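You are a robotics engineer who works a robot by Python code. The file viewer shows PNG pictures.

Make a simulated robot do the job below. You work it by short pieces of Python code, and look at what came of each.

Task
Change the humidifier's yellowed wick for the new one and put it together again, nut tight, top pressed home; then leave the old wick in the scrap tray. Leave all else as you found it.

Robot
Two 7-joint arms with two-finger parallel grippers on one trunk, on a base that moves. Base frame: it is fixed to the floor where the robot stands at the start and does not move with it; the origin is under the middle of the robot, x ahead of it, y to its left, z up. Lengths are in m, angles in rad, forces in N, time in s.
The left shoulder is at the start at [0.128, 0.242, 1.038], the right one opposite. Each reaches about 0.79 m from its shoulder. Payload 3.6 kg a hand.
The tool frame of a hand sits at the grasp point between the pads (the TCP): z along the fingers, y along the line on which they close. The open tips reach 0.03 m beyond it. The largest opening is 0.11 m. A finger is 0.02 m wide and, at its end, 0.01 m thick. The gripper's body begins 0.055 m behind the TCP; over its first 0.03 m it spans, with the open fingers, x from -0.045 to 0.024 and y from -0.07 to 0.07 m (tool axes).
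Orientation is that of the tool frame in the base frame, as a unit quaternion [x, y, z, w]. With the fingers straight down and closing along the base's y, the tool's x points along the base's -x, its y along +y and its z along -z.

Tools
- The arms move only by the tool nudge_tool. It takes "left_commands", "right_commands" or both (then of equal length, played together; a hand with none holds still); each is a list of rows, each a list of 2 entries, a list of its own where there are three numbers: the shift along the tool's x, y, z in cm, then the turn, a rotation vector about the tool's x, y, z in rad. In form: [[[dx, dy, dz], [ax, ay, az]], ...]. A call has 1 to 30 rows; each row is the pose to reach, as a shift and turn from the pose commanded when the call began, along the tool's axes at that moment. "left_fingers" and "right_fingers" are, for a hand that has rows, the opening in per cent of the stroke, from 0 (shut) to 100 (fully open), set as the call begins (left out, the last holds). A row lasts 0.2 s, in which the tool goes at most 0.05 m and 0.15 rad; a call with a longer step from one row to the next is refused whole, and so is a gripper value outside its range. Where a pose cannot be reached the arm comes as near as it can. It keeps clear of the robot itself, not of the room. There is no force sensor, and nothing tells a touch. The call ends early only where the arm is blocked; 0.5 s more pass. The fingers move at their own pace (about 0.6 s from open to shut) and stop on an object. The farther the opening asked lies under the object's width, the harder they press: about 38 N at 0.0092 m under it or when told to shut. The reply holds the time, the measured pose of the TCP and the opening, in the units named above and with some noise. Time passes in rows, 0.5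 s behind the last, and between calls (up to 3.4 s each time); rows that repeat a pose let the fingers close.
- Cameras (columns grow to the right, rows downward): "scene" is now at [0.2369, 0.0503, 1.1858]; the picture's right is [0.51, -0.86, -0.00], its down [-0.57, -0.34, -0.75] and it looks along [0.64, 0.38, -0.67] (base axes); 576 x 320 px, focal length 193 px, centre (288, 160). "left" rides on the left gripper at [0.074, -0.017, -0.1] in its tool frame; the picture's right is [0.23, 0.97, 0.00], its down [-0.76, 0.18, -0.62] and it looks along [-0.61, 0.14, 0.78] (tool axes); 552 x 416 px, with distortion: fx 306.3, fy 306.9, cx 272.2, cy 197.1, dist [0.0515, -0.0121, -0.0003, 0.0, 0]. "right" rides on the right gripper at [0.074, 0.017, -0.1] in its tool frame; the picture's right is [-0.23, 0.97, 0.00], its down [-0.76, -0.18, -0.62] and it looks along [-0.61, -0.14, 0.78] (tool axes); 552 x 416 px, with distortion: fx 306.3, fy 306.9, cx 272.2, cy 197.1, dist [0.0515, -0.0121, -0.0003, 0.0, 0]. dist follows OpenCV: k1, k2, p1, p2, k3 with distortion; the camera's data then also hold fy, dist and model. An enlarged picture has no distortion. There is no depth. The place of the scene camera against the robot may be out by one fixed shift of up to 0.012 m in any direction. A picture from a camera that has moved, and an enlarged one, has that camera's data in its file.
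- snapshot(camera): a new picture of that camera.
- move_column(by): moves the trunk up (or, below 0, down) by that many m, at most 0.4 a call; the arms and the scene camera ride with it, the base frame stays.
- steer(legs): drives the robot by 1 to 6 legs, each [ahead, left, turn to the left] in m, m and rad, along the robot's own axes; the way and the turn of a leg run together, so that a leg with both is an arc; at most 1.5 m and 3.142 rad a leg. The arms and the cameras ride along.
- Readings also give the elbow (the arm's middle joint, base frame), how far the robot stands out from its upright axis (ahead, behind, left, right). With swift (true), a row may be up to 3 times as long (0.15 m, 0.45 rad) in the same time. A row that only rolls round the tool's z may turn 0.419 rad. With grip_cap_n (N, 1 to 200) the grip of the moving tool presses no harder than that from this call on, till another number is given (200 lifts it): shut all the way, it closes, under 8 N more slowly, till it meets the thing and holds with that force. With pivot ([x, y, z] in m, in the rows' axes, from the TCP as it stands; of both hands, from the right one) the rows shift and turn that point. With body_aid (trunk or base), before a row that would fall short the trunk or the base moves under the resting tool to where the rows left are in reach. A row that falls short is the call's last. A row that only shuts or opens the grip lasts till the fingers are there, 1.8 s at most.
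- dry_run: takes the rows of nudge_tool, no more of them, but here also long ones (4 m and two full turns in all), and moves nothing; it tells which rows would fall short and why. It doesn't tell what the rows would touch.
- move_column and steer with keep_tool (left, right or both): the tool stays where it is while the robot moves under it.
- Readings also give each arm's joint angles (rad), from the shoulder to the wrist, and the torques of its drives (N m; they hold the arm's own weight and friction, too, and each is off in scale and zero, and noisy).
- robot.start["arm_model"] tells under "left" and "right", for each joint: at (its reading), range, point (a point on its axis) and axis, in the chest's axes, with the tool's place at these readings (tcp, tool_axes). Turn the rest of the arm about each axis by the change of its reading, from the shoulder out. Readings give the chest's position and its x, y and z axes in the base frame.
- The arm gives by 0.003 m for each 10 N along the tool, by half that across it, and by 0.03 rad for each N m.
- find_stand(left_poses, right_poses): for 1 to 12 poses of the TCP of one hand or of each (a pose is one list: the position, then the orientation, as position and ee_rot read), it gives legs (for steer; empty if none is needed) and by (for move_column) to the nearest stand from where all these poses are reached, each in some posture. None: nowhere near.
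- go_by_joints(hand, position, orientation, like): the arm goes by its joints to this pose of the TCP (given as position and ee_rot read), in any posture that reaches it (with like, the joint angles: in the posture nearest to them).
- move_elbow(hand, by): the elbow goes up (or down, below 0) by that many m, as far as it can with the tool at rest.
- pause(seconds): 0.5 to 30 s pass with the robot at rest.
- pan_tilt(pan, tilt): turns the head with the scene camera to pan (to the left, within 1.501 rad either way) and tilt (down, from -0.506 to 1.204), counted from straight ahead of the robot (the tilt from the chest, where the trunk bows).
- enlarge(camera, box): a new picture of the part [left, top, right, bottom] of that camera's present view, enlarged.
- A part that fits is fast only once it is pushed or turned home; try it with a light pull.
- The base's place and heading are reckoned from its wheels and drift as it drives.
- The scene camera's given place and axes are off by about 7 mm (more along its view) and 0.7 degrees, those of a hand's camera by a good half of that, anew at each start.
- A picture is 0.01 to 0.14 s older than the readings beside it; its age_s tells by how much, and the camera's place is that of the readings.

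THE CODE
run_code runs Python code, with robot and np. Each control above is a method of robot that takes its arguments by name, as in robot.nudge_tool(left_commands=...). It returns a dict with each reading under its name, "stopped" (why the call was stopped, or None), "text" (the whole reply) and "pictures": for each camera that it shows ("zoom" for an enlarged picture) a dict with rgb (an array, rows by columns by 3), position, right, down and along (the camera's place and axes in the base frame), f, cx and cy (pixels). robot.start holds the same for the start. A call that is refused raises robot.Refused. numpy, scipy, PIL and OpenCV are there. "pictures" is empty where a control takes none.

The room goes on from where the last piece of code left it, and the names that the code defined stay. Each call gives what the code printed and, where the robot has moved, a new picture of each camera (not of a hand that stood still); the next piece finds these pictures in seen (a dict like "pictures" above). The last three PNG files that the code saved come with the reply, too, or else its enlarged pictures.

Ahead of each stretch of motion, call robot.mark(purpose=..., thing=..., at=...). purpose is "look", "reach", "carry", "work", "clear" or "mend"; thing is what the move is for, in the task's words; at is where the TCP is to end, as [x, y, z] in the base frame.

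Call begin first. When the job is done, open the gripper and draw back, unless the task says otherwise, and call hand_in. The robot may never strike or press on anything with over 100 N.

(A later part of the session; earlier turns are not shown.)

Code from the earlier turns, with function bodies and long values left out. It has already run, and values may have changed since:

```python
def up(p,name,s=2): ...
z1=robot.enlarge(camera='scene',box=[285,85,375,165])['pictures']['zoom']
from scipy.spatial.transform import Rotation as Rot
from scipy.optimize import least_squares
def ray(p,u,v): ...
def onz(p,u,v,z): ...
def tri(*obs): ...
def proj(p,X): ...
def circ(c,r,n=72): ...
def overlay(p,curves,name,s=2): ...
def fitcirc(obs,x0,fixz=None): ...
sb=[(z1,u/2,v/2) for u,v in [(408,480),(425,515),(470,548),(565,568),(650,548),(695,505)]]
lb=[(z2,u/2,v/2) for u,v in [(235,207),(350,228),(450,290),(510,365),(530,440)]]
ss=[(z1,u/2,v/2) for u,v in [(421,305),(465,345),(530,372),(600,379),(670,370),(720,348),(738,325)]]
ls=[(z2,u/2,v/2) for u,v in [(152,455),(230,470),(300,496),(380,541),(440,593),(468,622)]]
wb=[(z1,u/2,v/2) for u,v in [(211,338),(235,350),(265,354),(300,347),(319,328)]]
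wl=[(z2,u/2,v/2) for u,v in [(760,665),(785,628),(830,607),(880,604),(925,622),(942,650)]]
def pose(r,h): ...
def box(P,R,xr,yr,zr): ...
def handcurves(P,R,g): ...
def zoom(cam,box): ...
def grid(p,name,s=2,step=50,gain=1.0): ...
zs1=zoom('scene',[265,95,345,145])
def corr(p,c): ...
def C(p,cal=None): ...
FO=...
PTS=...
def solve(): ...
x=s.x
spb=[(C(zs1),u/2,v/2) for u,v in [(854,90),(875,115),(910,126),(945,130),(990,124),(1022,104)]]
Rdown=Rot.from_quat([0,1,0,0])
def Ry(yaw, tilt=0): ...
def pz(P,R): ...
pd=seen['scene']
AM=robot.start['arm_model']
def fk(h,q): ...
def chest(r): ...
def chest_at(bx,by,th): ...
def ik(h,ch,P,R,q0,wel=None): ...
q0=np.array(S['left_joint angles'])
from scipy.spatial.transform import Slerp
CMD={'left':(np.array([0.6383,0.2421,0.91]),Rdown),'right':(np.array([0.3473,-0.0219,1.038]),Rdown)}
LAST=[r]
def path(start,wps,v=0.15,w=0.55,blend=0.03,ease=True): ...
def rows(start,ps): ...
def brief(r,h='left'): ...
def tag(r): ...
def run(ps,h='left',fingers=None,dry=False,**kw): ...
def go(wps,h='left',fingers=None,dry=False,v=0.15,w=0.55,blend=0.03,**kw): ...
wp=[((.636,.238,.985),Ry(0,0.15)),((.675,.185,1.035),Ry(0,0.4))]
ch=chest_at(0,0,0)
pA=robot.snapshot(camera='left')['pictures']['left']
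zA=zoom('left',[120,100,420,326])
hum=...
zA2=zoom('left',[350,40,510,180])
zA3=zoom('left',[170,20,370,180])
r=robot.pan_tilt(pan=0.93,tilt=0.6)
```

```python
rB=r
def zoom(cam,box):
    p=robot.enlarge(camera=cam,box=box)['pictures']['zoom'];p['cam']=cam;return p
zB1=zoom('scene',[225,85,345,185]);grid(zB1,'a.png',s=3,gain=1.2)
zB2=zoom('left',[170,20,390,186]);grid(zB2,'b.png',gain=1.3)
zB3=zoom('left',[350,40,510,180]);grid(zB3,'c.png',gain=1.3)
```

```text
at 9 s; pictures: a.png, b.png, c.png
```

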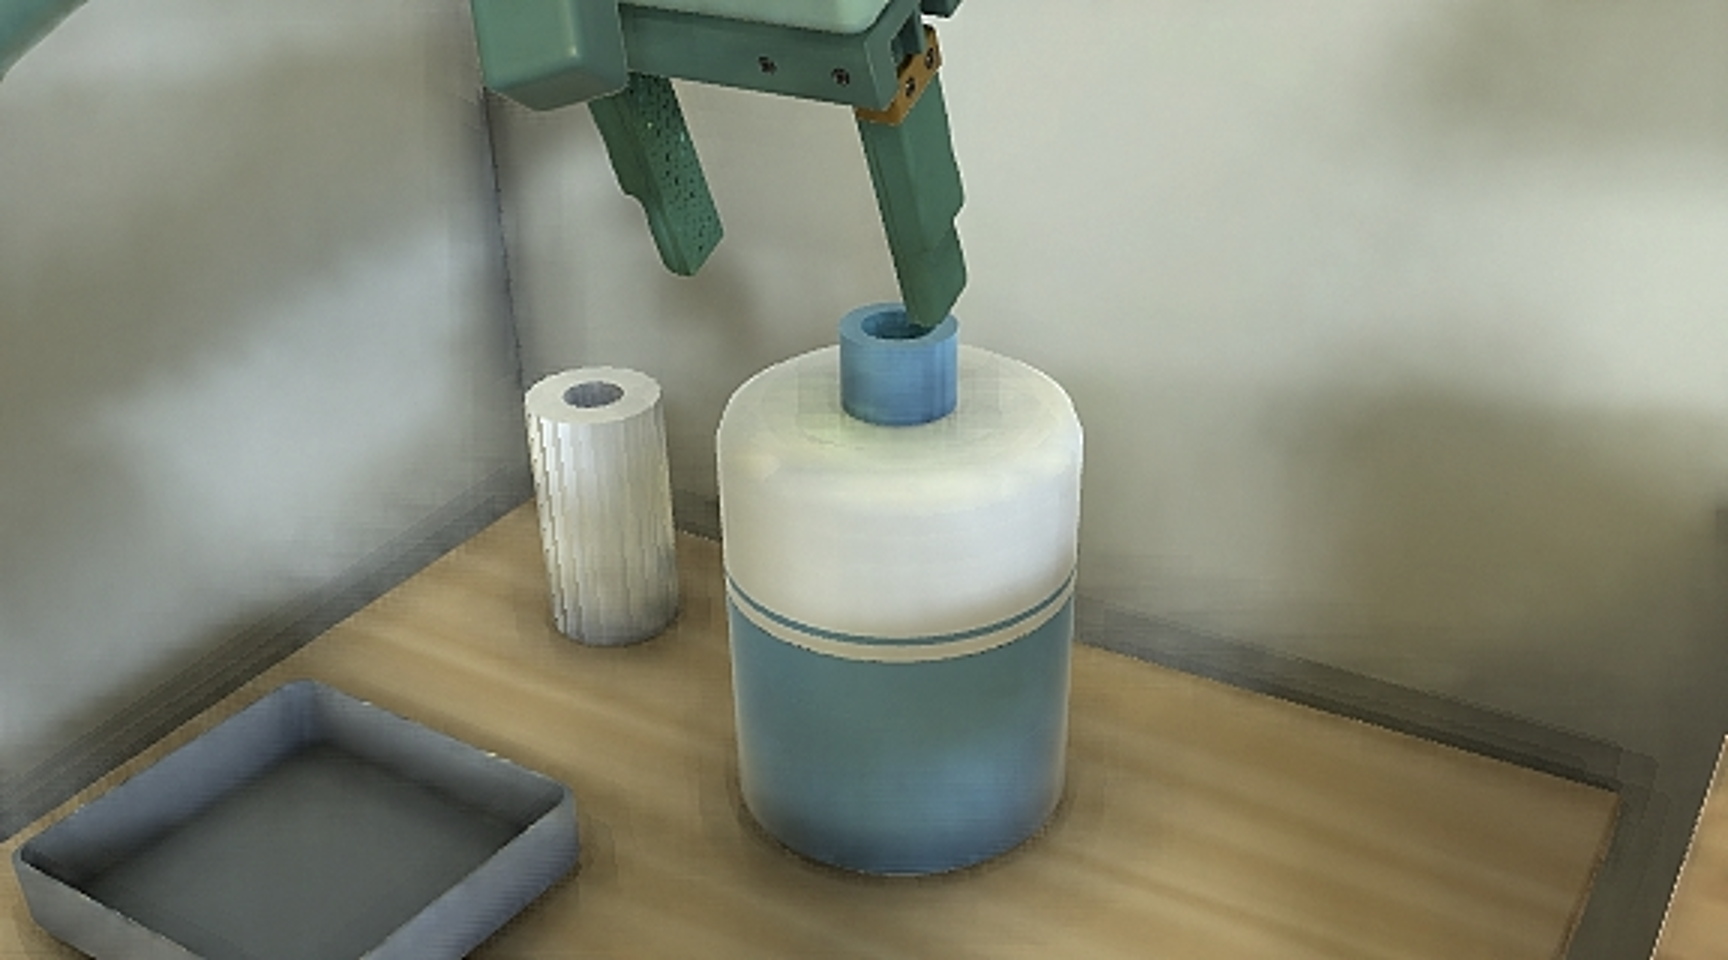

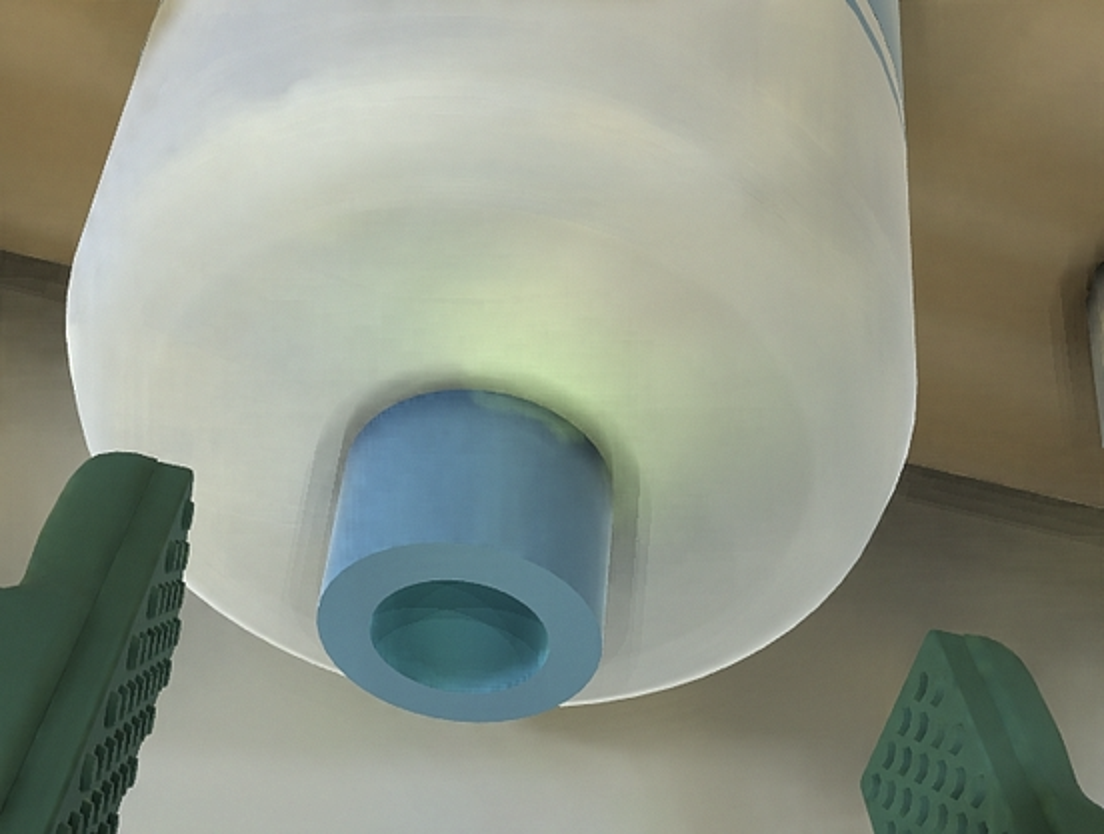

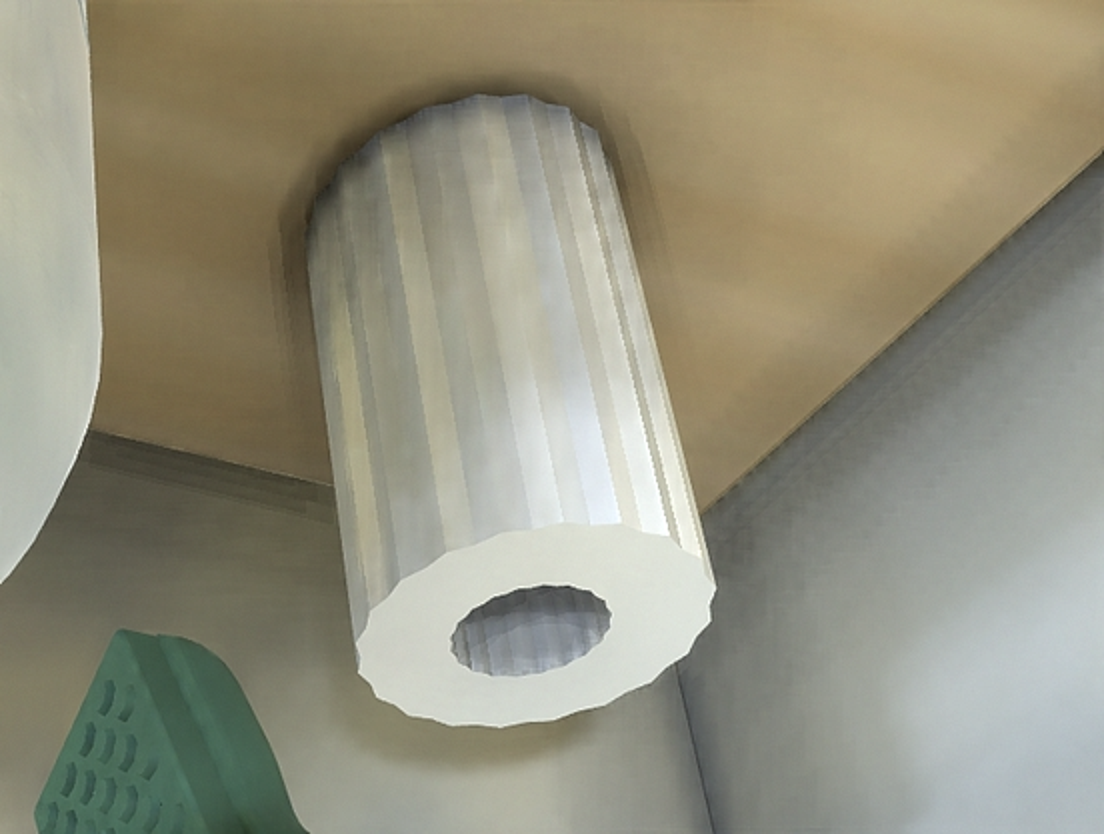

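```python
def rayc(o,d,c,r):
    X=o+d*(c[2]-o[2])/d[2];n=X-c;n[2]=0;n/=np.linalg.norm(n);t=np.array([-n[1],n[0],0])
    m=np.cross(t,d);m/=np.linalg.norm(m)
    return ((X-c)@n-r)*abs(m@n)
def rayv(o,d,cxy,r):  # ray tangent to a vertical cylinder
    m=np.array([-d[1],d[0]]);m/=np.linalg.norm(m);return abs((np.array(cxy)-o[:2])@m)-r
PB,RB=pose(rB,'left')
FO2=[(p,u/2,v/2,P,R,g,sx,sy,'A') for p,u,v,P,R,g,sx,sy in FO]+[(zB1,692/3,277/3,PB,RB,.0719,1,1,'B'),(zB1,724/3,235/3,PB,RB,.0719,-1,1,'B'),
    (zB2,193/2,470/2,PB,RB,.0719,1,-1,'B'),(zB2,933/2,629/2,PB,RB,.0719,1,1,'B'),(zB2,860/2,782/2,PB,RB,.0719,-1,1,'B')]
def ob(p,s,l,ph): return [(p,u/s,v/s,ph) for u,v in l]
zA['cam']='left'
CO={'foot':[(p,u,v,'A') for p,u,v in sb+lb]+ob(zB1,3,[(742,800),(790,850),(900,875),(1000,856),(1055,812)],'B'),
 'seam':[(p,u,v,'A') for p,u,v in ss+ls]+ob(zB1,3,[(730,598),(800,647),(900,662),(1000,645),(1070,598)],'B'),
 'spT':ob(z1,2,[(556,63),(580,47),(612,43),(650,51),(670,70),(650,85),(612,88),(575,81)],'A')+ob(zA,2,[(424,165),(460,122),(520,110),(600,133),(636,185),(600,233),(540,243),(460,218)],'A')
   +ob(zB1,3,[(839,323),(860,309),(895,303),(959,324),(935,340),(900,344),(860,339)],'B')+ob(zB2,2,[(318,615),(360,560),(440,543),(540,566),(603,645),(560,706),(480,722),(380,697)],'B'),
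 'spB':[(zs1,u,v,'A') for p,u,v in spb]+ob(zB1,3,[(843,408),(870,421),(900,425),(935,420),(955,408)],'B')+ob(zB2,2,[(352,443),(390,406),(465,389),(550,412),(603,457)],'B'),
 'wB':[(p,u,v,'A') for p,u,v in wb+wl]+ob(zB1,3,[(556,630),(580,642),(612,645),(650,639),(675,621)],'B')+ob(zB3,2,[(313,205),(380,133),(477,94),(528,96),(597,128)],'B'),
 'wT':ob(zA2,2,[(371,650),(415,585),(520,536),(625,530),(700,556),(731,595),(687,671),(570,726),(465,731),(390,704)],'A')+ob(zB3,2,[(357,643),(400,580),(503,531),(613,523),(680,546),(716,590),(675,662),(552,721),(447,726),(378,699)],'B')
   +ob(zB1,3,[(525,400),(550,374),(595,366),(640,372),(662,391),(640,414),(590,422),(545,417)],'B'),
 'wH':ob(zB3,2,[(451,645),(480,605),(545,585),(595,594),(611,615),(580,657),(515,676),(467,668)],'B')+ob(zB1,3,[(563,397),(595,381),(624,392),(592,408)],'B')}
def xform(p,T):
    Rz=Rot.from_euler('z',T[2]);q=dict(p);q['position']=Rz.apply(p['position'])+[T[0],T[1],0]
    for k in('right','down','along'):q[k]=Rz.apply(p[k])
    return q
def solve2():
    names=list(PTS)
    x0=np.r_[x[:21],np.zeros(3),0,0,0.012, .724,.19,.0604,.803,.8915,.953,.979,.019, .766,.354,.027,.9,.012, x[29:]]
    def f(y):
        cal={'scene':y[:6],'left':y[6:12],'right':y[12:18]};w,yo,tz=y[18:21];dB=y[21:24];T=y[24:27]
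        hx,hy,hr,zt,zs,zb,zp,rp,wx,wy,wr,wz,wh=y[27:40];cache={}
        def cam(p,ph,toB=True):
            k=(id(p),ph,toB)
            if k not in cache:
                c=cal[p['cam']].copy()
                if ph=='B' and p['cam']=='scene':c[:3]+=dB
                q=corr(p,c);cache[k]=xform(q,T) if ph=='A' and toB else q
            return cache[k]
        r=list(y[:3]/0.011)+list(y[3:6]/0.009)+list(y[6:9]/0.003)+list(y[9:12]/0.005)+list(y[12:15]/0.003)+list(y[15:18]/0.005)+list(dB/0.002)+list(T/[.003,.003,.02])
        r+=[(w-.01)/.001,yo/.0005,(tz-.03)/.001]
        for p,u,v,P,R,g,sx,sy,ph in FO2:
            X=P+R.apply([sx*w,sy*(g/2+yo),tz]);o,d=ray(cam(p,ph,False),u,v)
            r+=list(np.cross(d,X-o)/(0.0006 if p['cam']=='scene' else 0.0003))
        for i,n in enumerate(names):
            X=y[40+3*i:43+3*i]
            for p,u,v in PTS[n]:
                o,d=ray(cam(p,'A',False),u/2,v/2);r+=list(np.cross(d,X-o)/0.001)
        r+=[(y[42]-y[45])/0.0003,(y[48]-zt+0.001)/0.001]
        for n,(cx,cy,rr,z) in {'foot':(hx,hy,hr-0.001,zt+.001),'seam':(hx,hy,hr,zs),'spT':(hx,hy,rp,zp),'spB':(hx,hy,rp,zb),'wB':(wx,wy,wr,zt),'wT':(wx,wy,wr,wz),'wH':(wx,wy,wh,wz)}.items():
            r+=[rayc(*ray(cam(p,ph),u,v),np.array([cx,cy,z]),rr)/0.0007 for p,u,v,ph in CO[n]]
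        return np.array(r)
    return least_squares(f,x0,x_scale=0.01)
s2=solve2();y=s2.x;sd=np.sqrt(np.diag(np.linalg.inv(s2.jac.T@s2.jac)))
print(np.round(s2.fun,1));print(y[:18].reshape(3,6),y[18:21],y[21:24],y[24:27]);print(y[27:40]);print(sd[27:40])
CAL={'scene':y[:6]+np.r_[y[21:24],0,0,0],'left':y[6:12],'right':y[12:18]}
```

```text
[ 0.7  1.3 -2.2  0.4 -0.4  1.1 -1.3  0.7 -1.1 -1.1 -0.5  0.1  1.9 -2.2
  1.1 -0.1  0.8 -1.1  0.5 -0.7  1.   0.2 -0.   0.6 -0.4  1.1  1.4  0.
  0.3  0.3  0.4 -0.6  0.   0.8  0.3  1.2 -0.2  0.3 -0.1 -0.5  0.  -0.3
 -0.5 -0.5 -0.1 -0.9  1.4 -0.8 -1.2 -0.2 -0.7 -1.   2.4  0.9 -0.9  3.
  1.2 -0.2 -0.4  0.1  0.4  0.   0.3 -0.1  0.9  0.2 -0.1 -0.2 -0.1  0.4
 -0.8 -0.4  0.8 -1.3 -0.2  1.3 -2.6  1.9  0.2 -1.6 -0.7  0.9 -1.7  0.2
 -0.2 -0.1 -0.3  0.3  0.1  0.1  0.2 -0.1  0.1 -0.3  0.1 -0.1  0.2  0.4
  0.  -0.2 -0.4 -0.   0.1 -0.   0.1 -0.1  0.  -0.1  0.  -0.   0.  -0.
  0.  -0.   0.   0.1 -0.3  0.7  1.2  0.3 -1.8  0.7 -1.4 -0.6 -0.4  0.6
  0.9  0.8 -0.  -0.6 -0.2  0.1  0.9 -0.2  0.8  0.1 -0.4  0.1 -0.1 -0.8
 -0.2 -0.2 -0.3 -0.6 -0.  -0.1  0.3  0.4 -0.1 -0.   0.2 -0.2  0.7  0.6
  0.7 -0.  -0.2  0.2  0.4  0.7  1.   0.7 -0.1 -0.6 -0.7 -0.9 -0.1 -0.7
 -0.5  0.4 -1.2 -1.7 -1.7  0.1  0.3  0.2  0.3  0.   0.1 -0.1 -0.3 -1.1
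  0.2  0.   0.  -0.3 -0.1 -0.  -0.5 -0.   0.2  0.3  0.4  0.5  0.4 -0.1
  0.2  0.7 -0.6 -0.5 -0.2  0.1 -1.6 -0.7 -0.3 -0.1  0.2  0.4  1.5  0.8
  0.5  1.2  0.2 -0.2 -0.5  0.2 -0.2  0.4  0.3  1.1  1.2  0.2 -0.9 -0.7
 -1.3 -0.5 -0.6  0.2 -0.3  0.2  0.4 -0.  -0.7  0.1 -0.3  0.4  0.5  0.2
 -0.4  1.1  0.6 -0.2  0.1  0.6 -0.8 -0.8 -0.3 -0.1 -0.  -0.   0.1  0.1
  0.1  0.1 -0.3  0.5  0.   0.4]
[[ 0.0078  0.0141 -0.0239  0.0037 -0.0033  0.0097]
 [-0.0039  0.002  -0.0034 -0.0055 -0.0025  0.0004]
 [ 0.0058 -0.0065  0.0033 -0.0003  0.0039 -0.0053]] [0.0096 0.0005 0.0314] [ 0.0011 -0.0015  0.0021] [ 0.0006 -0.      0.0111]
[0.7246 0.1898 0.0603 0.8014 0.89   0.9514 0.9771 0.0188 0.7692 0.354
 0.0267 0.9001 0.012 ]
[0.0009 0.0004 0.0003 0.0014 0.0011 0.001  0.0009 0.0002 0.0012 0.0009
 0.0002 0.0011 0.0003]
at 9 s; pictures: none, as the robot has not moved
```

```python
HX,HY,ZT=0.7246,0.1898,0.802
CMD['left']=pose(rB,'left');CMD['right']=pose(rB,'right')
G_top=np.array([0.7172,0.1898,0.9865]);R_top=Ry(0,0.4)
robot.mark(purpose='reach',thing="humidifier's top",at=list(G_top))
r=go([((0.705,0.190,1.005),R_top),(G_top,R_top)],v=0.10)
z=zoom('scene',[245,90,335,180]);grid(z,'a.png',s=3,gain=1.2)
```

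```text
t 11.0 stopped None P [0.7171 0.1898 0.9854] err mm [-0.1  0.  -1.1] rot err [ 0.002  0.001 -0.002] gap 0.0719
  q [1.899, 1.414, -1.194, 1.794, 2.072, -2.054, 1.424] tau [7.05, 0.05, 9.69, 0.9, -0.3, -0.01, 0.06] elbow [0.4355, 0.3618, 1.052] chest [0.1359, -0.1009, 1.0446]
["left joints allow a turn about the tool's z of: [4.363, -1.571]"]
at 11 s; pictures: scene, left, a.png
```

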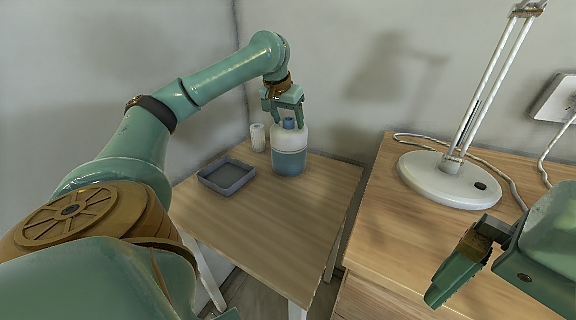

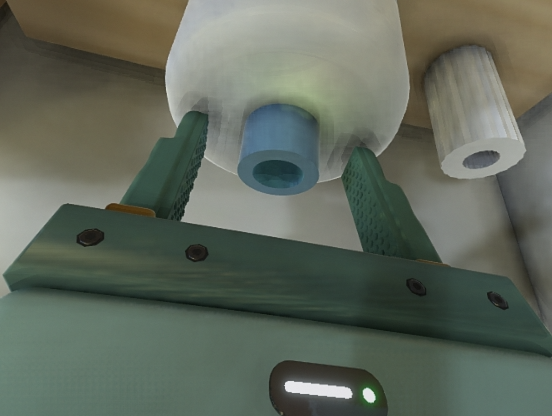

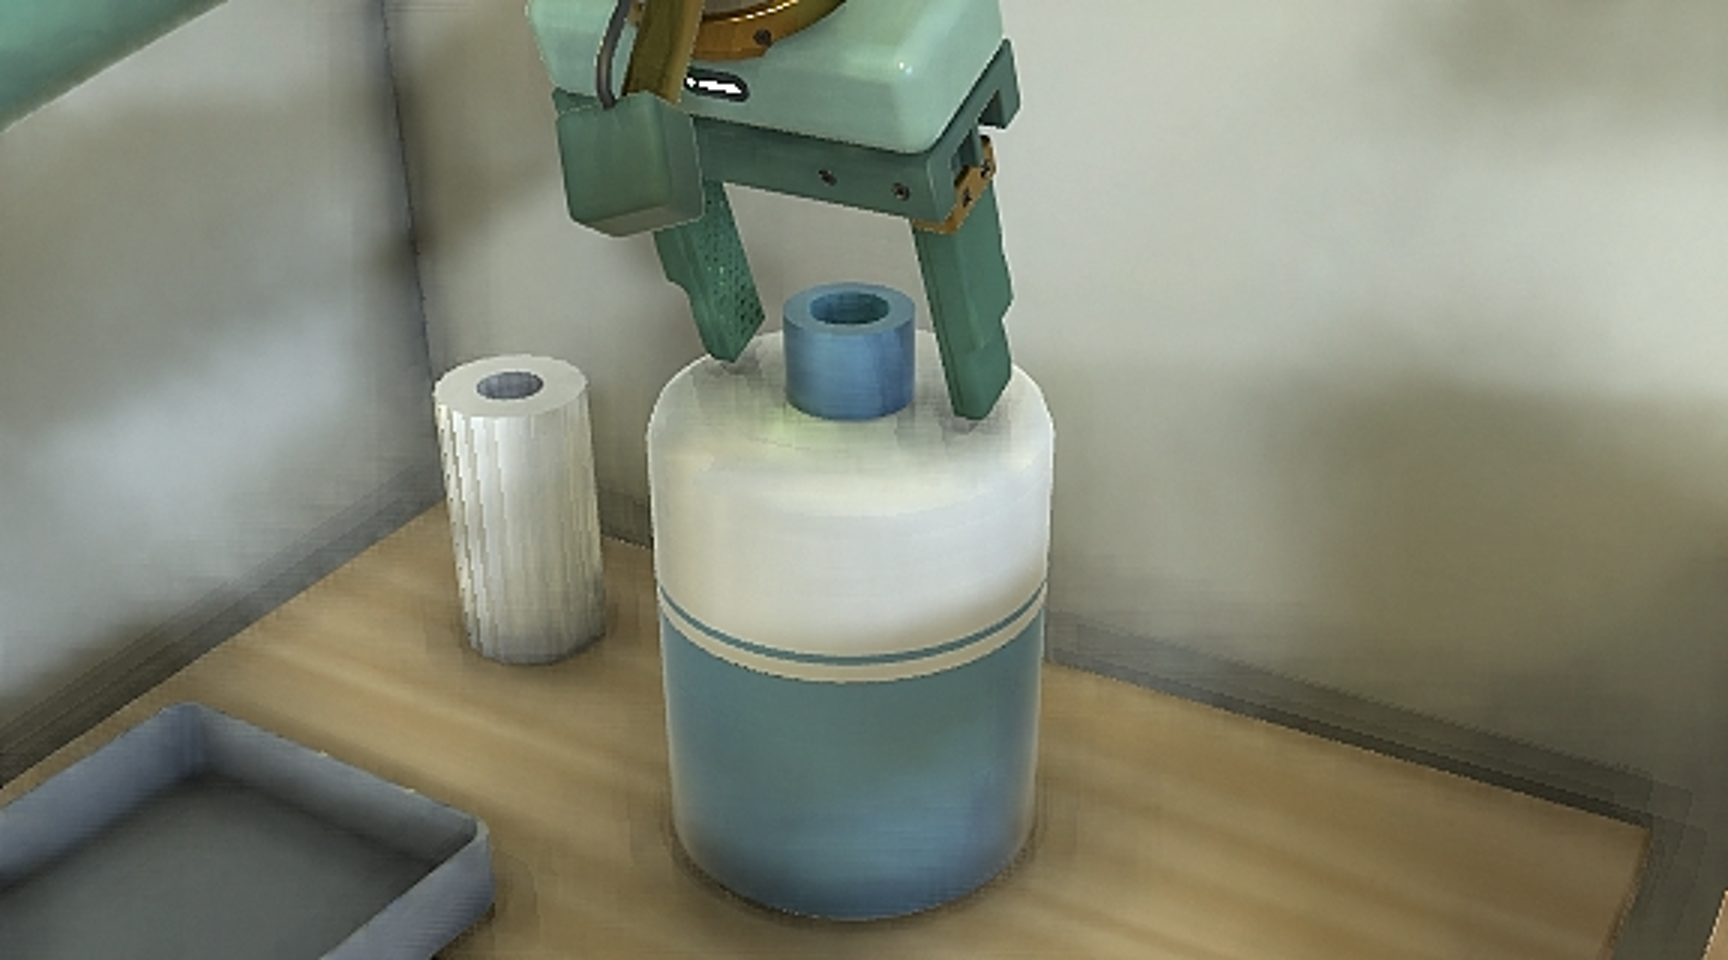

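```python
zref=z;r_pre=r
def grip(f,h='left',**kw): return run([CMD[h]],h,fingers=f,**kw)
def jac(r,h='left'):
    c,A=chest(r);q=np.array(r[h+'_joint angles']);p0,R0,_=fk(h,q);J=np.zeros((6,7))
    for i in range(7):
        d=q.copy();d[i]+=1e-5;p,Rm,_=fk(h,d);J[:3,i]=A@(p-p0)/1e-5;J[3:,i]=A@Rot.from_matrix(Rm@R0.T).as_rotvec()/1e-5
    return J
def wrench(r,r0,h='left'):
    dt=np.array(r[h+'_joint torques'])-np.array(r0[h+'_joint torques']);W=1/np.array([.3,.3,.2,.2,.05,.05,.05])
    return np.linalg.lstsq((jac(r,h).T)*W[:,None],dt*W,rcond=None)[0]
r=grip(0);r_gtop=r
zg=zoom('left',[150,20,430,230]);zg_s=zoom('scene',[245,90,335,180])
robot.mark(purpose='work',thing="humidifier's top",at=list(G_top+[0,0,.012]))
r=go([(G_top+[0,0,.012],R_top)],v=0.025)
print(wrench(r,r_gtop))
z=zoom('scene',[245,90,335,180]);grid(z,'a.png',s=3,gain=1.2)
```

```text
t 12.1 stopped None P [0.717  0.1896 0.9856] err mm [-0.2 -0.2 -0.9] rot err [ 0.002  0.006 -0.002] gap 0.0373
  q [1.899, 1.414, -1.194, 1.792, 2.075, -2.058, 1.426] tau [8.42, 0.46, 10.19, 0.44, -0.33, -0.1, 0.05] elbow [0.4355, 0.3618, 1.052] chest [0.136, -0.1009, 1.0445]
["left joints allow a turn about the tool's z of: [4.363, -1.571]"]
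t 14.1 stopped None P [0.7165 0.1905 0.9985] err mm [-0.7  0.7  0. ] rot err [-0.002 -0.001 -0.002] gap 0.0373
  q [1.923, 1.401, -1.18, 1.782, 2.107, -2.103, 1.447] tau [9.99, -0.1, 12.25, 1.1, -0.52, 0.07, 0.1] elbow [0.4419, 0.3624, 1.0534] chest [0.1366, -0.1007, 1.0445]
["left joints allow a turn about the tool's z of: [4.538, -1.571]"]
[-1.8441 -1.5421  4.4838  0.1395 -0.4057  0.113 ]
at 14 s; pictures: scene, left, a.png
```

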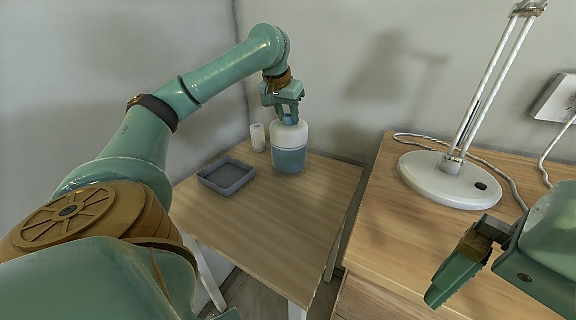

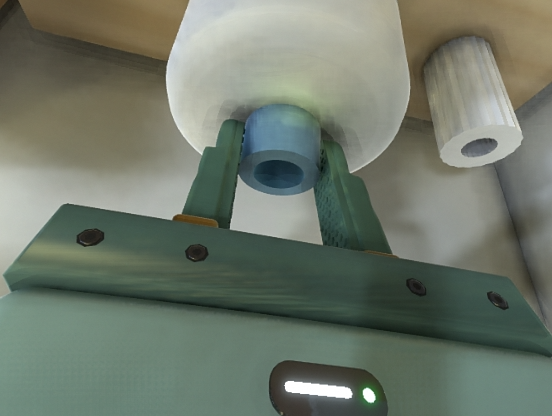

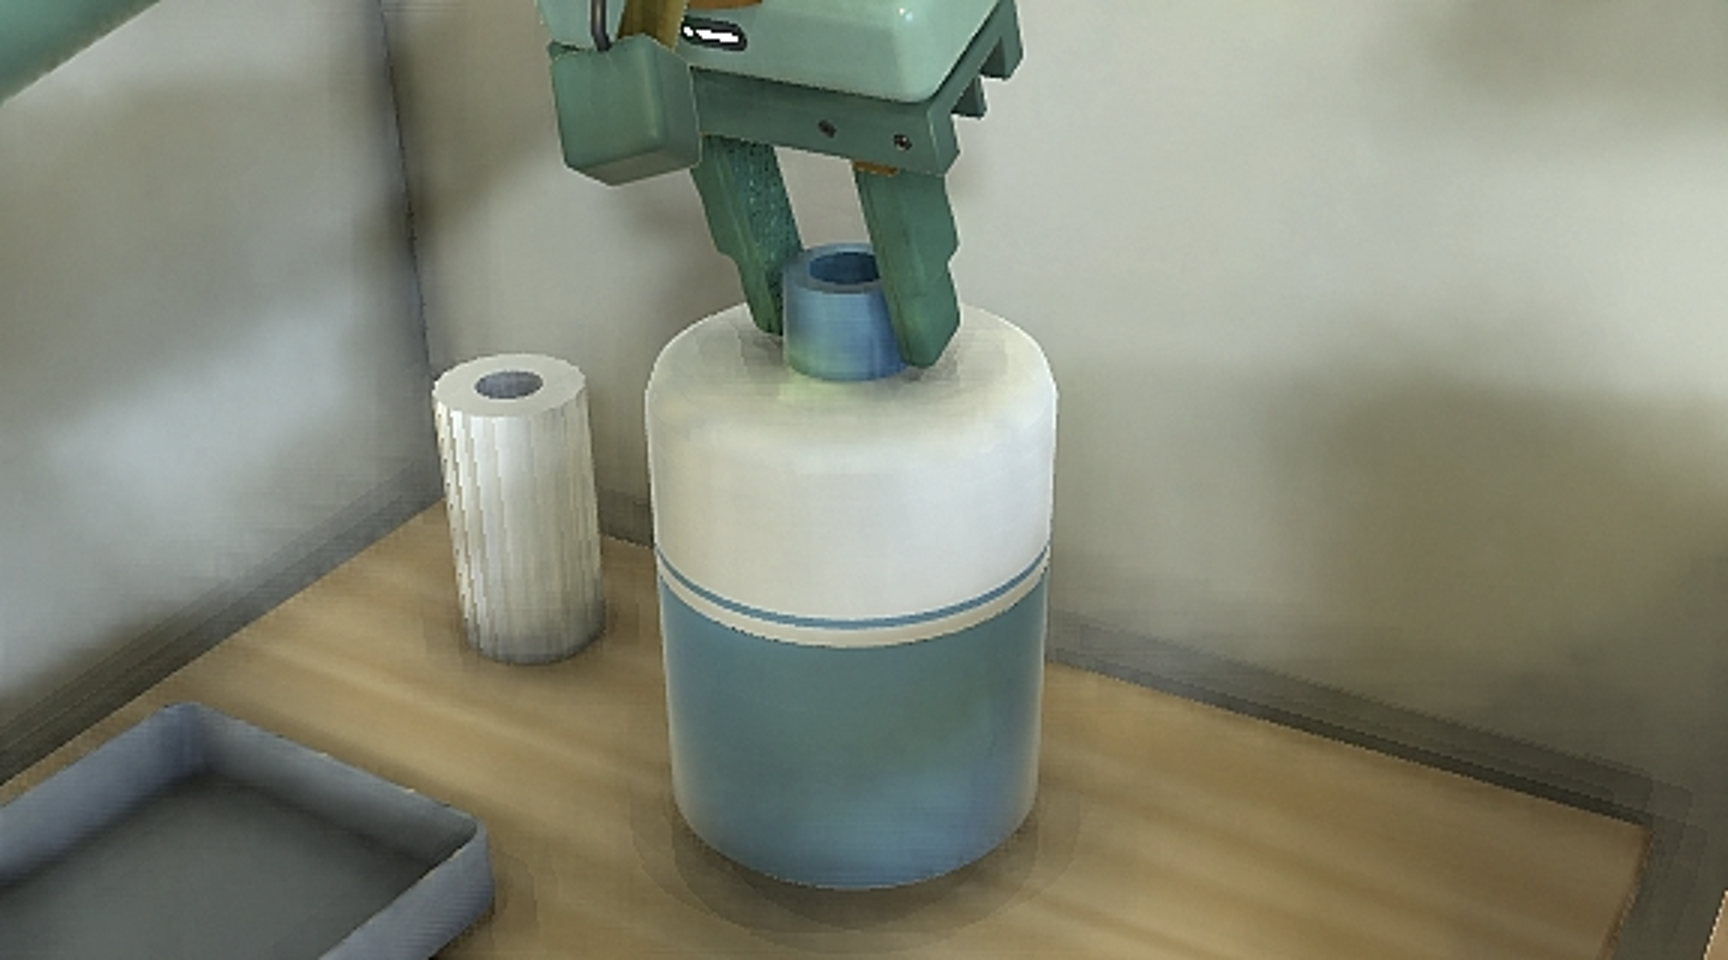

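```python
def Rside(psi,phi):
    z=np.array([np.cos(psi)*np.cos(phi),np.sin(psi)*np.cos(phi),-np.sin(phi)]);xx=np.array([np.cos(psi)*np.sin(phi),np.sin(psi)*np.sin(phi),np.cos(phi)])
    return Rot.from_matrix(np.c_[xx,np.cross(z,xx),z])
def boxdist(X,lo,hi): return np.linalg.norm(np.maximum(0,np.maximum(np.array(lo)-X,X-np.array(hi))),axis=-1)
def armpts(h,ch,q):
    c,A=ch;p,Rm,pts=fk(h,q);return [c+A@pts[1],c+A@pts[3],c+A@pts[5],c+A@p]
def clear(h,ch,q):
    a=armpts(h,ch,q);t=np.linspace(0,1,15)[:,None]
    return [round(float(boxdist(a[i]*(1-t)+a[i+1]*t,(.39,-1.2,0),(.9,-.070,.964)).min()),3) for i in range(3)]
def simpath(h,ch,q,ps,show=True):
    out=[]
    for P,R in ps:
        q,e,el=ik(h,ch,P,R,q);out.append((q,e,el,clear(h,ch,q)))
        if show:print(np.round(P,3),np.round(q,2),round(e,1),np.round(el,3),out[-1][3])
    return out
def base_pose(b,P,R):
    Rz=Rot.from_euler('z',b[2]);return Rz.apply(P)+[b[0],b[1],0],Rz*R
qR=np.array(r['right_joint angles'])
def holdpose(psi,phi,back=0.0,ztip=0.85,cx=None):
    R=Rside(psi,phi);d=np.array([np.cos(psi),np.sin(psi),0]);c=np.array([HX,HY]) if cx is None else cx
    corner=np.array([c[0],c[1],ztip])-d*(0.026+back)
    return corner-R.apply([0.0096,0,0.0305]),R
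for b in [(0.065,-0.035,-0.1),(0.06,-0.02,-0.15),(0.06,-0.04,-0.2)]:
  ch=chest_at(*b);st=base_pose(b,np.array([0.3473,-0.022,1.038]),Rdown)
  for psi in (0.2,0.45,0.7):
    Pg,Rg=holdpose(psi,0.3,ztip=.86);Pp,_=holdpose(psi,0.3,0.06,ztip=.87)
    Rm1=Rot.from_euler('z',psi+np.pi/2+0.4)*Rdown;Rm2=Rot.from_euler('z',psi+np.pi/2+0.4)*Rdown
    ps=path(st,[((0.46,0.03,1.0),Rot.from_euler('z',-np.pi/2)*Rdown),(Pp+[-.02,0,.03],Rside(psi,0.8)),(Pp,Rg),(Pg,Rg)],v=.2,w=1.2)
    o=simpath('right',ch,qR,ps,False)
    print(b,psi,'maxerr',round(max(a[1] for a in o),1),np.round(o[-1][0],2),np.round(o[-1][2],3),o[-1][3],np.min([a[3] for a in o],0))
SCb=C(zB1);sB=robot.snapshot(camera='scene')['pictures']['scene'];sB['cam']='scene'
print('lamp base',onz(C(sB),447,180,.98),'chest corner',onz(C(sB),345,256,.964),onz(C(sB),386,131,.964))
```

```text
(0.065, -0.035, -0.1) 0.2 maxerr 83.8 [ 2.11 -0.35 -2.02  1.34 -2.81  1.19  1.54] [ 0.459 -0.184  1.089] [0.112, 0.069, 0.146] [0.075 0.069 0.064]
(0.065, -0.035, -0.1) 0.45 maxerr 54.8 [ 2.1  -0.35 -2.07  1.3  -2.81  0.94  1.58] [ 0.46  -0.185  1.086] [0.109, 0.06, 0.138] [0.049 0.049 0.064]
(0.065, -0.035, -0.1) 0.7 maxerr 59.7 [ 2.08 -0.35 -2.13  1.2  -2.81  0.61  1.64] [ 0.462 -0.186  1.079] [0.104, 0.049, 0.126] [0.008 0.008 0.064]
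(0.06, -0.02, -0.15) 0.2 maxerr 87.8 [ 2.09 -0.35 -1.99  1.33 -2.81  1.14  1.51] [ 0.447 -0.188  1.085] [0.111, 0.067, 0.142] [0.068 0.067 0.064]
(0.06, -0.02, -0.15) 0.45 maxerr 56.9 [ 2.06 -0.35 -2.03  1.27 -2.81  0.89  1.52] [ 0.449 -0.189  1.076] [0.104, 0.055, 0.135] [0.045 0.045 0.064]
(0.06, -0.02, -0.15) 0.7 maxerr 56.3 [ 1.83 -0.25 -1.83  1.15 -2.81  0.59  1.18] [ 0.457 -0.217  1.016] [0.052, 0.013, 0.11] [0.004 0.004 0.064]
(0.06, -0.04, -0.2) 0.2 maxerr 114.2 [ 2.03 -0.35 -1.91  1.31 -2.81  1.08  1.42] [ 0.44  -0.227  1.071] [0.101, 0.053, 0.11] [0.078 0.053 0.059]
(0.06, -0.04, -0.2) 0.45 maxerr 74.3 [ 1.94 -0.35 -1.89  1.21 -2.81  0.84  1.32] [ 0.442 -0.227  1.047] [0.082, 0.035, 0.105] [0.057 0.035 0.059]
(0.06, -0.04, -0.2) 0.7 maxerr 47.8 [ 1.72 -0.35 -1.73  1.03 -2.81  0.55  1.02] [ 0.437 -0.225  0.989] [0.025, 0.0, 0.099] [0.01  0.    0.059]
lamp base [ 0.6102 -0.1956  0.98  ] chest corner [ 0.3977 -0.0798  0.964 ] [ 0.8052 -0.076   0.964 ]
at 14 s; pictures: none, as the robot has not moved
```

```python
import time
_M={h:([np.array(a)/np.linalg.norm(a) for a in AM[h]['axis']],[np.array(a) for a in AM[h]['point']],np.array(AM[h]['at']),np.array(AM[h]['tcp']),np.array(AM[h]['tool_axes']).T) for h in AM}
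_K={h:[np.array([[0,-a[2],a[1]],[a[2],0,-a[0]],[-a[1],a[0],0]]) for a in _M[h][0]] for h in AM}
I3=np.eye(3)
def fk(h,q):
    ax,pt,at,tcp,T=_M[h];R=I3;t=np.zeros(3);pts=[]
    for i in range(7):
        p=pt[i];pts.append(R@p+t);K=_K[h][i];a=q[i]-at[i]
        Ri=I3+np.sin(a)*K+(1-np.cos(a))*K@K
        t=R@(p-Ri@p)+t;R=R@Ri
    return R@tcp+t,R@T,pts
def hold2(c,psi,phi,back=0.0,ztip=0.862):
    R=Ry(psi,np.pi/2-phi);d=np.array([np.cos(psi),np.sin(psi),0])
    corner=np.array([c[0],c[1],ztip])-d*(0.026+back)
    return corner-R.apply([-0.0096,0,0.0305]),R
tt=np.linspace(0,1,8)[:,None]
def bestR(b,c,qi=None):
    cc,A=chest_at(*b);lo,hi=np.array(AM['right']['range']).T
    def f(v):
        q=v[:7];P,R=hold2(c,v[7],v[8]);p,Rm,pts=fk('right',q)
        E=A@Rm@R.as_matrix().T
        r=list((cc+A@p-P)*1000)+list(150*(E-I3).ravel())
        r+=list(30*np.maximum(0,lo+.2-q))+list(30*np.maximum(0,q-hi+.2))+[30*max(0,0.5-q[3])]
        a=[cc+A@pts[1],cc+A@pts[3],cc+A@pts[5],cc+A@p]
        for i in range(3): r+=list(100*np.maximum(0,0.10-boxdist(a[i]*(1-tt)+a[i+1]*tt,(.39,-1.2,0),(.9,-.074,.964))))
        r+=[3*(v[8]-0.45),30*max(0,.42-v[8]),0.1*(v[7]-.6)]
        return r
    s=least_squares(f,np.r_[qR if qi is None else qi,0.7,0.6],max_nfev=60)
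    return s
t0=time.time()
for b in [(0.06,-0.02,0),(0.06,-0.04,-0.1),(0.04,-0.04,0.12),(0.06,-0.06,0.0)]:
  for c in [(HX,HY),(0.68,0.17),(0.62,0.16),(0.56,0.16)]:
    s=bestR(b,c);ch=chest_at(*b);v=s.x
    qn,en,eln=ik('left',ch,np.array([c[0],c[1],.95]),Ry(0),q0)
    print(b,c,'cost %.1f'%s.cost,np.round(v,2),clear('right',ch,v[:7]),np.round(armpts('right',ch,v[:7])[1],2),'| L',round(en,1),np.round(eln,2),np.round(qn[3:6],2))
print(time.time()-t0)
```

```text
(0.06, -0.02, 0) (0.7246, 0.1898) cost 0.3 [ 2.26 -0.21 -2.2   1.37 -2.2   0.56 -1.85  0.7   0.7 ] [0.135, 0.095, 0.136] [ 0.47 -0.17  1.13] | L 0.0 [0.48 0.33 1.06] [ 1.06  2.35 -2.36]
(0.06, -0.02, 0) (0.68, 0.17) cost 0.2 [ 2.3  -0.2  -2.15  1.63 -2.57  0.94 -1.52  0.53  0.65] [0.143, 0.095, 0.138] [ 0.47 -0.17  1.15] | L 0.0 [0.47 0.36 1.07] [ 1.35  2.43 -2.32]
(0.06, -0.02, 0) (0.62, 0.16) cost 0.2 [ 2.35 -0.2  -2.1   1.84 -2.66  1.14 -1.44  0.51  0.66] [0.15, 0.097, 0.131] [ 0.46 -0.17  1.16] | L 0.0 [0.45 0.39 1.07] [ 1.66  2.49 -2.25]
(0.06, -0.02, 0) (0.56, 0.16) cost 0.3 [ 2.42 -0.2  -2.06  2.01 -2.66  1.13 -1.38  0.62  0.7 ] [0.162, 0.099, 0.118] [ 0.45 -0.17  1.18] | L 0.0 [0.43 0.41 1.08] [ 1.93  2.54 -2.2 ]
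(0.06, -0.04, -0.1) (0.7246, 0.1898) cost 82.0 [ 2.03 -0.51 -2.2   0.74 -1.77  0.28  0.78 -2.34  2.63] [0.092, 0.064, 0.143] [ 0.44 -0.15  1.06] | L 0.0 [0.49 0.34 1.06] [ 1.24  2.4  -2.37]
(0.06, -0.04, -0.1) (0.68, 0.17) cost 34.5 [ 2.06 -0.36 -1.98  0.96 -1.63  0.51  0.31 -2.2   2.46] [0.104, 0.078, 0.135] [ 0.45 -0.18  1.08] | L 0.0 [0.47 0.36 1.06] [ 1.5   2.47 -2.33]
(0.06, -0.04, -0.1) (0.62, 0.16) cost 19.0 [ 2.07 -0.27 -1.85  1.16 -1.63  0.7   0.07 -2.01  2.33] [0.108, 0.089, 0.139] [ 0.46 -0.21  1.08] | L 0.0 [0.45 0.39 1.07] [ 1.79  2.53 -2.28]
(0.06, -0.04, -0.1) (0.56, 0.16) cost 0.7 [ 2.32 -0.21 -1.96  1.78 -2.28  0.84 -1.93  0.85  0.84] [0.155, 0.095, 0.111] [ 0.45 -0.23  1.16] | L 0.0 [0.43 0.41 1.07] [ 2.04  2.58 -2.23]
(0.04, -0.04, 0.12) (0.7246, 0.1898) cost 0.1 [ 2.22 -0.2  -2.22  1.41 -2.6   0.96 -1.5   0.44  0.57] [0.128, 0.095, 0.167] [ 0.47 -0.14  1.12] | L 0.0 [0.45 0.25 1.08] [ 0.5   2.17 -2.27]
(0.04, -0.04, 0.12) (0.68, 0.17) cost 0.1 [ 2.32 -0.2  -2.24  1.63 -2.66  1.1  -1.35  0.42  0.57] [0.144, 0.101, 0.152] [ 0.46 -0.15  1.15] | L 0.0 [0.44 0.31 1.06] [ 1.01  2.33 -2.34]
(0.04, -0.04, 0.12) (0.62, 0.16) cost 0.1 [ 2.39 -0.2  -2.19  1.83 -2.66  1.22 -1.31  0.43  0.62] [0.155, 0.106, 0.142] [ 0.45 -0.15  1.17] | L 0.0 [0.42 0.35 1.07] [ 1.4   2.44 -2.29]
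(0.04, -0.04, 0.12) (0.56, 0.16) cost 0.2 [ 2.44 -0.2  -2.12  2.   -2.66  1.27 -1.29  0.52  0.66] [0.162, 0.108, 0.132] [ 0.45 -0.15  1.18] | L 0.0 [0.4  0.39 1.08] [ 1.71  2.5  -2.23]
(0.06, -0.06, 0.0) (0.7246, 0.1898) cost 47.5 [ 2.04 -0.4  -2.15  0.79 -1.62  0.36  0.54 -2.28  2.56] [0.095, 0.072, 0.146] [ 0.46 -0.16  1.07] | L 0.0 [0.47 0.31 1.06] [ 1.07  2.34 -2.38]
(0.06, -0.06, 0.0) (0.68, 0.17) cost 21.3 [ 2.06 -0.28 -1.96  0.97 -1.56  0.61  0.17 -2.14  2.39] [0.103, 0.086, 0.143] [ 0.48 -0.19  1.08] | L 0.0 [0.46 0.34 1.06] [ 1.36  2.43 -2.34]
(0.06, -0.06, 0.0) (0.62, 0.16) cost 14.5 [ 2.02 -0.23 -1.76  1.1  -1.69  0.94 -0.09 -1.95  2.21] [0.099, 0.096, 0.16] [ 0.48 -0.2   1.08] | L 0.0 [0.44 0.37 1.07] [ 1.68  2.5  -2.28]
(0.06, -0.06, 0.0) (0.56, 0.16) cost 0.5 [ 2.36 -0.2  -2.    1.85 -2.44  0.96 -1.67  0.76  0.79] [0.153, 0.095, 0.112] [ 0.46 -0.21  1.17] | L 0.0 [0.41 0.4  1.07] [ 1.95  2.55 -2.24]
6.314187049865723
at 14 s; pictures: none, as the robot has not moved
```

```python
robot.mark(purpose='look',thing='desk lamp beside the way of the right arm',at=[0.346,-0.216,1.039])
r=robot.pan_tilt(pan=0.45,tilt=0.0)
sL1=robot.snapshot(camera='scene')['pictures']['scene'];sL1['cam']='scene'
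grid(sL1,'a.png',s=3)
```

```text
at 16 s; pictures: scene, a.png
```

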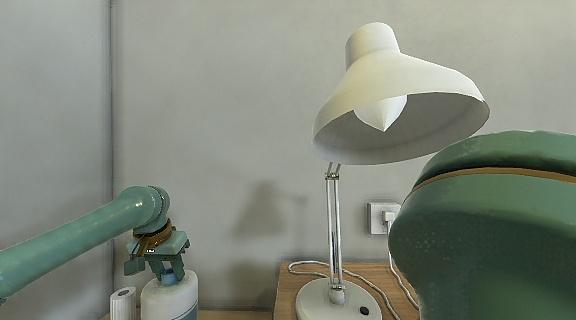

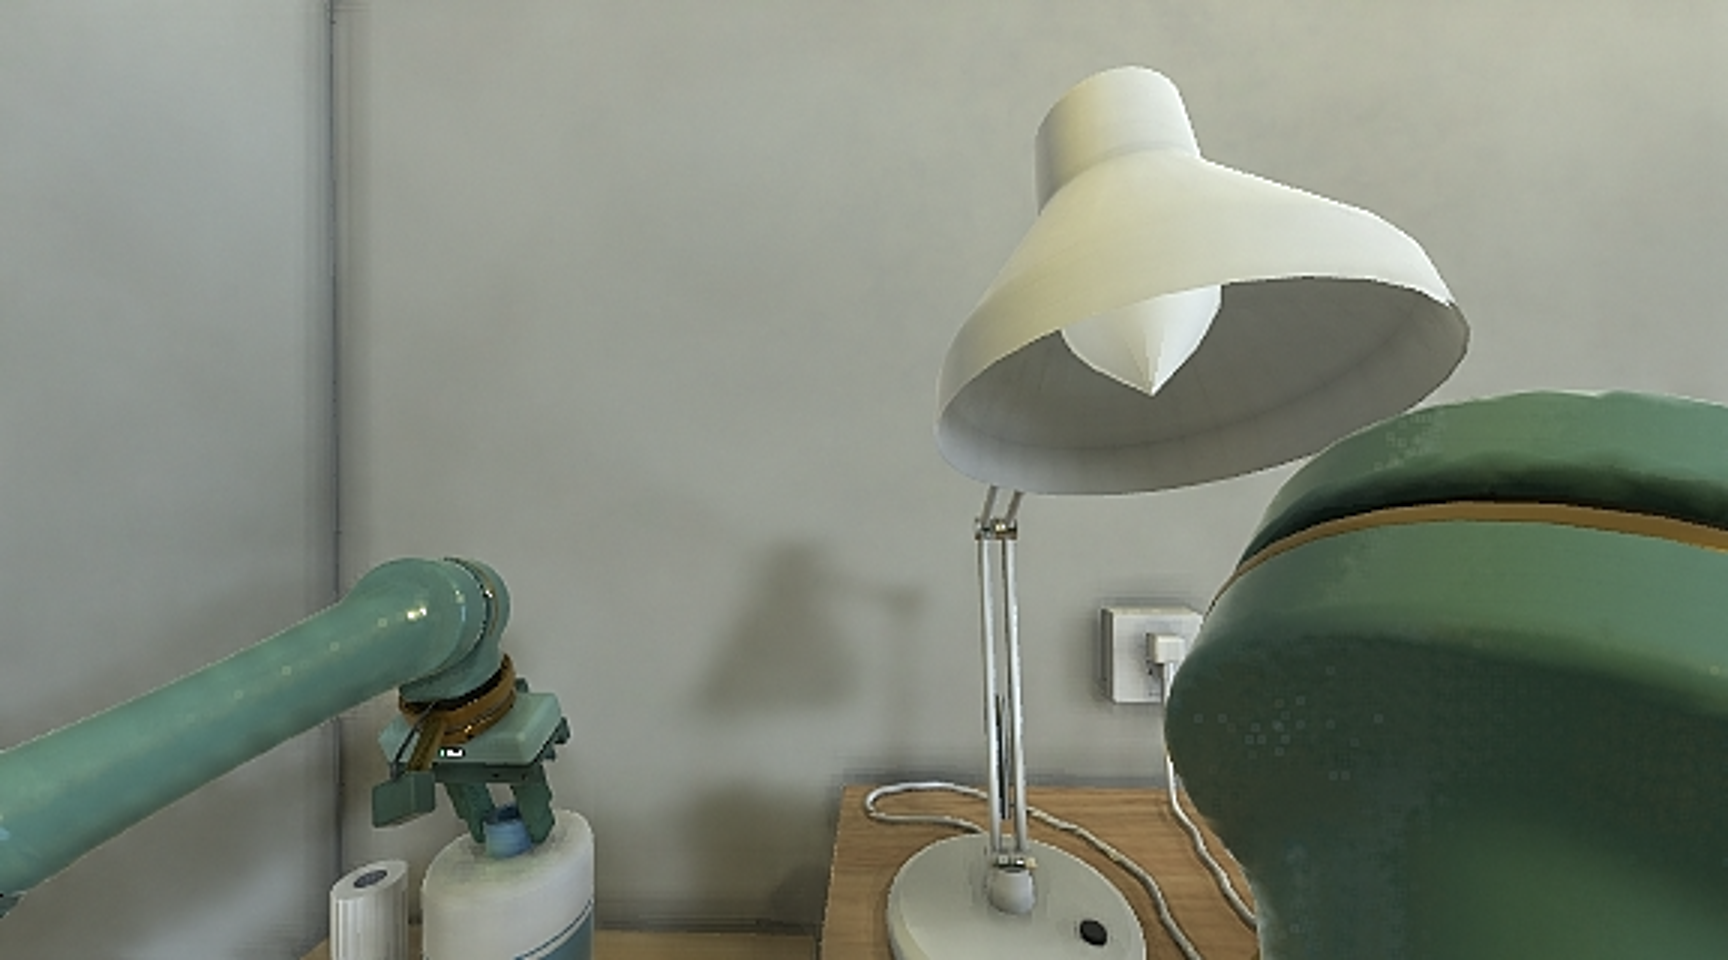

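```python
L1=C(sL1);SB=C(sB);print(L1['position'])
J,e=tri((L1,998/3,528/3),(SB,529,8));print('joint',J,e)
print('foot',tri((L1,1010/3,862/3),(SB,455,158)),'switch',tri((L1,1093/3,932/3),(SB,481,186)))
def onx(p,u,v,X):
    o,d=ray(p,u,v);return o+d*(X-o[0])/d[0]
sj=onx(L1,905/3,600/3,.888);print('shadow joint',sj);ld=(J-sj)/np.linalg.norm(J-sj);print(ld)
def twol(o1,d1,o2,d2):
    t=np.linalg.lstsq(np.c_[d1,-d2],o2-o1,rcond=None)[0];return o1+t[0]*d1,o2+t[1]*d2
for D in (1.5,3,100):
    Lp=sj+ld*D
    for nm,(u,v),(us,vs) in [('cap',(1100,90),(795,540)),('rim centre',(1150,410),(775,708))]:
        o,d=ray(L1,u/3,v/3);sp_=onx(L1,us/3,vs/3,.888);d2=Lp-sp_;d2/=np.linalg.norm(d2);print(D,nm,twol(o,d,sp_,d2))
print('shadow width',onx(L1,700/3,710/3,.888)-onx(L1,852/3,700/3,.888))
bs=[(SB,u,v) for u,v in [(398,165),(410,187),(440,203),(475,210),(498,201),(500,185)]]
cb=fitcirc(bs,[.6,-.2,.08],.968);print(cb)
# lamp base edge seen before the base moved
T=y[24:27];PDb=xform(corr(pd,y[:6]),T)
print([np.linalg.norm(onz(PDb,u/3,v/3,.968)[:2]-cb[0][:2])-cb[0][2] for u,v in [(1565,128),(1620,170),(1670,195)]])
```

```text
[ 0.2633 -0.1231  1.2537]
joint [ 0.6761 -0.1974  1.2203] [0.00010993028099463072, 0.00010993028099459795]
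foot (array([ 0.6278, -0.1944,  1.016 ]), [0.0003758305728199378, 0.00037583057281995446]) switch (array([ 0.6164, -0.2414,  0.9823]), [0.0008286808336082119, 0.000828680833608121])
shadow joint [ 0.888  -0.1357  1.126 ]
[-0.883  -0.2571  0.3927]
1.5 cap (array([ 0.4388, -0.1862,  1.3701]), array([ 0.4389, -0.188 ,  1.3688]))
1.5 rim centre (array([ 0.4036, -0.1844,  1.2701]), array([ 0.403 , -0.1867,  1.2672]))
3 cap (array([ 0.438 , -0.186 ,  1.3696]), array([ 0.4369, -0.1685,  1.3808]))
3 rim centre (array([ 0.3696, -0.1695,  1.2662]), array([ 0.3687, -0.1724,  1.2624]))
100 cap (array([ 0.4381, -0.186 ,  1.3696]), array([ 0.437 , -0.1489,  1.3915]))
100 rim centre (array([ 0.3316, -0.153 ,  1.2617]), array([ 0.3306, -0.1565,  1.2571]))
shadow width [ 0.      0.1671 -0.0124]
(array([ 0.6391, -0.1981,  0.0817]), array([-0.0026,  0.0023,  0.0018, -0.0005, -0.0049,  0.004 ]))
[np.float64(0.002770418825913501), np.float64(0.0018469299611457851), np.float64(0.0008172988957027005)]
at 16 s; pictures: none, as the robot has not moved
```

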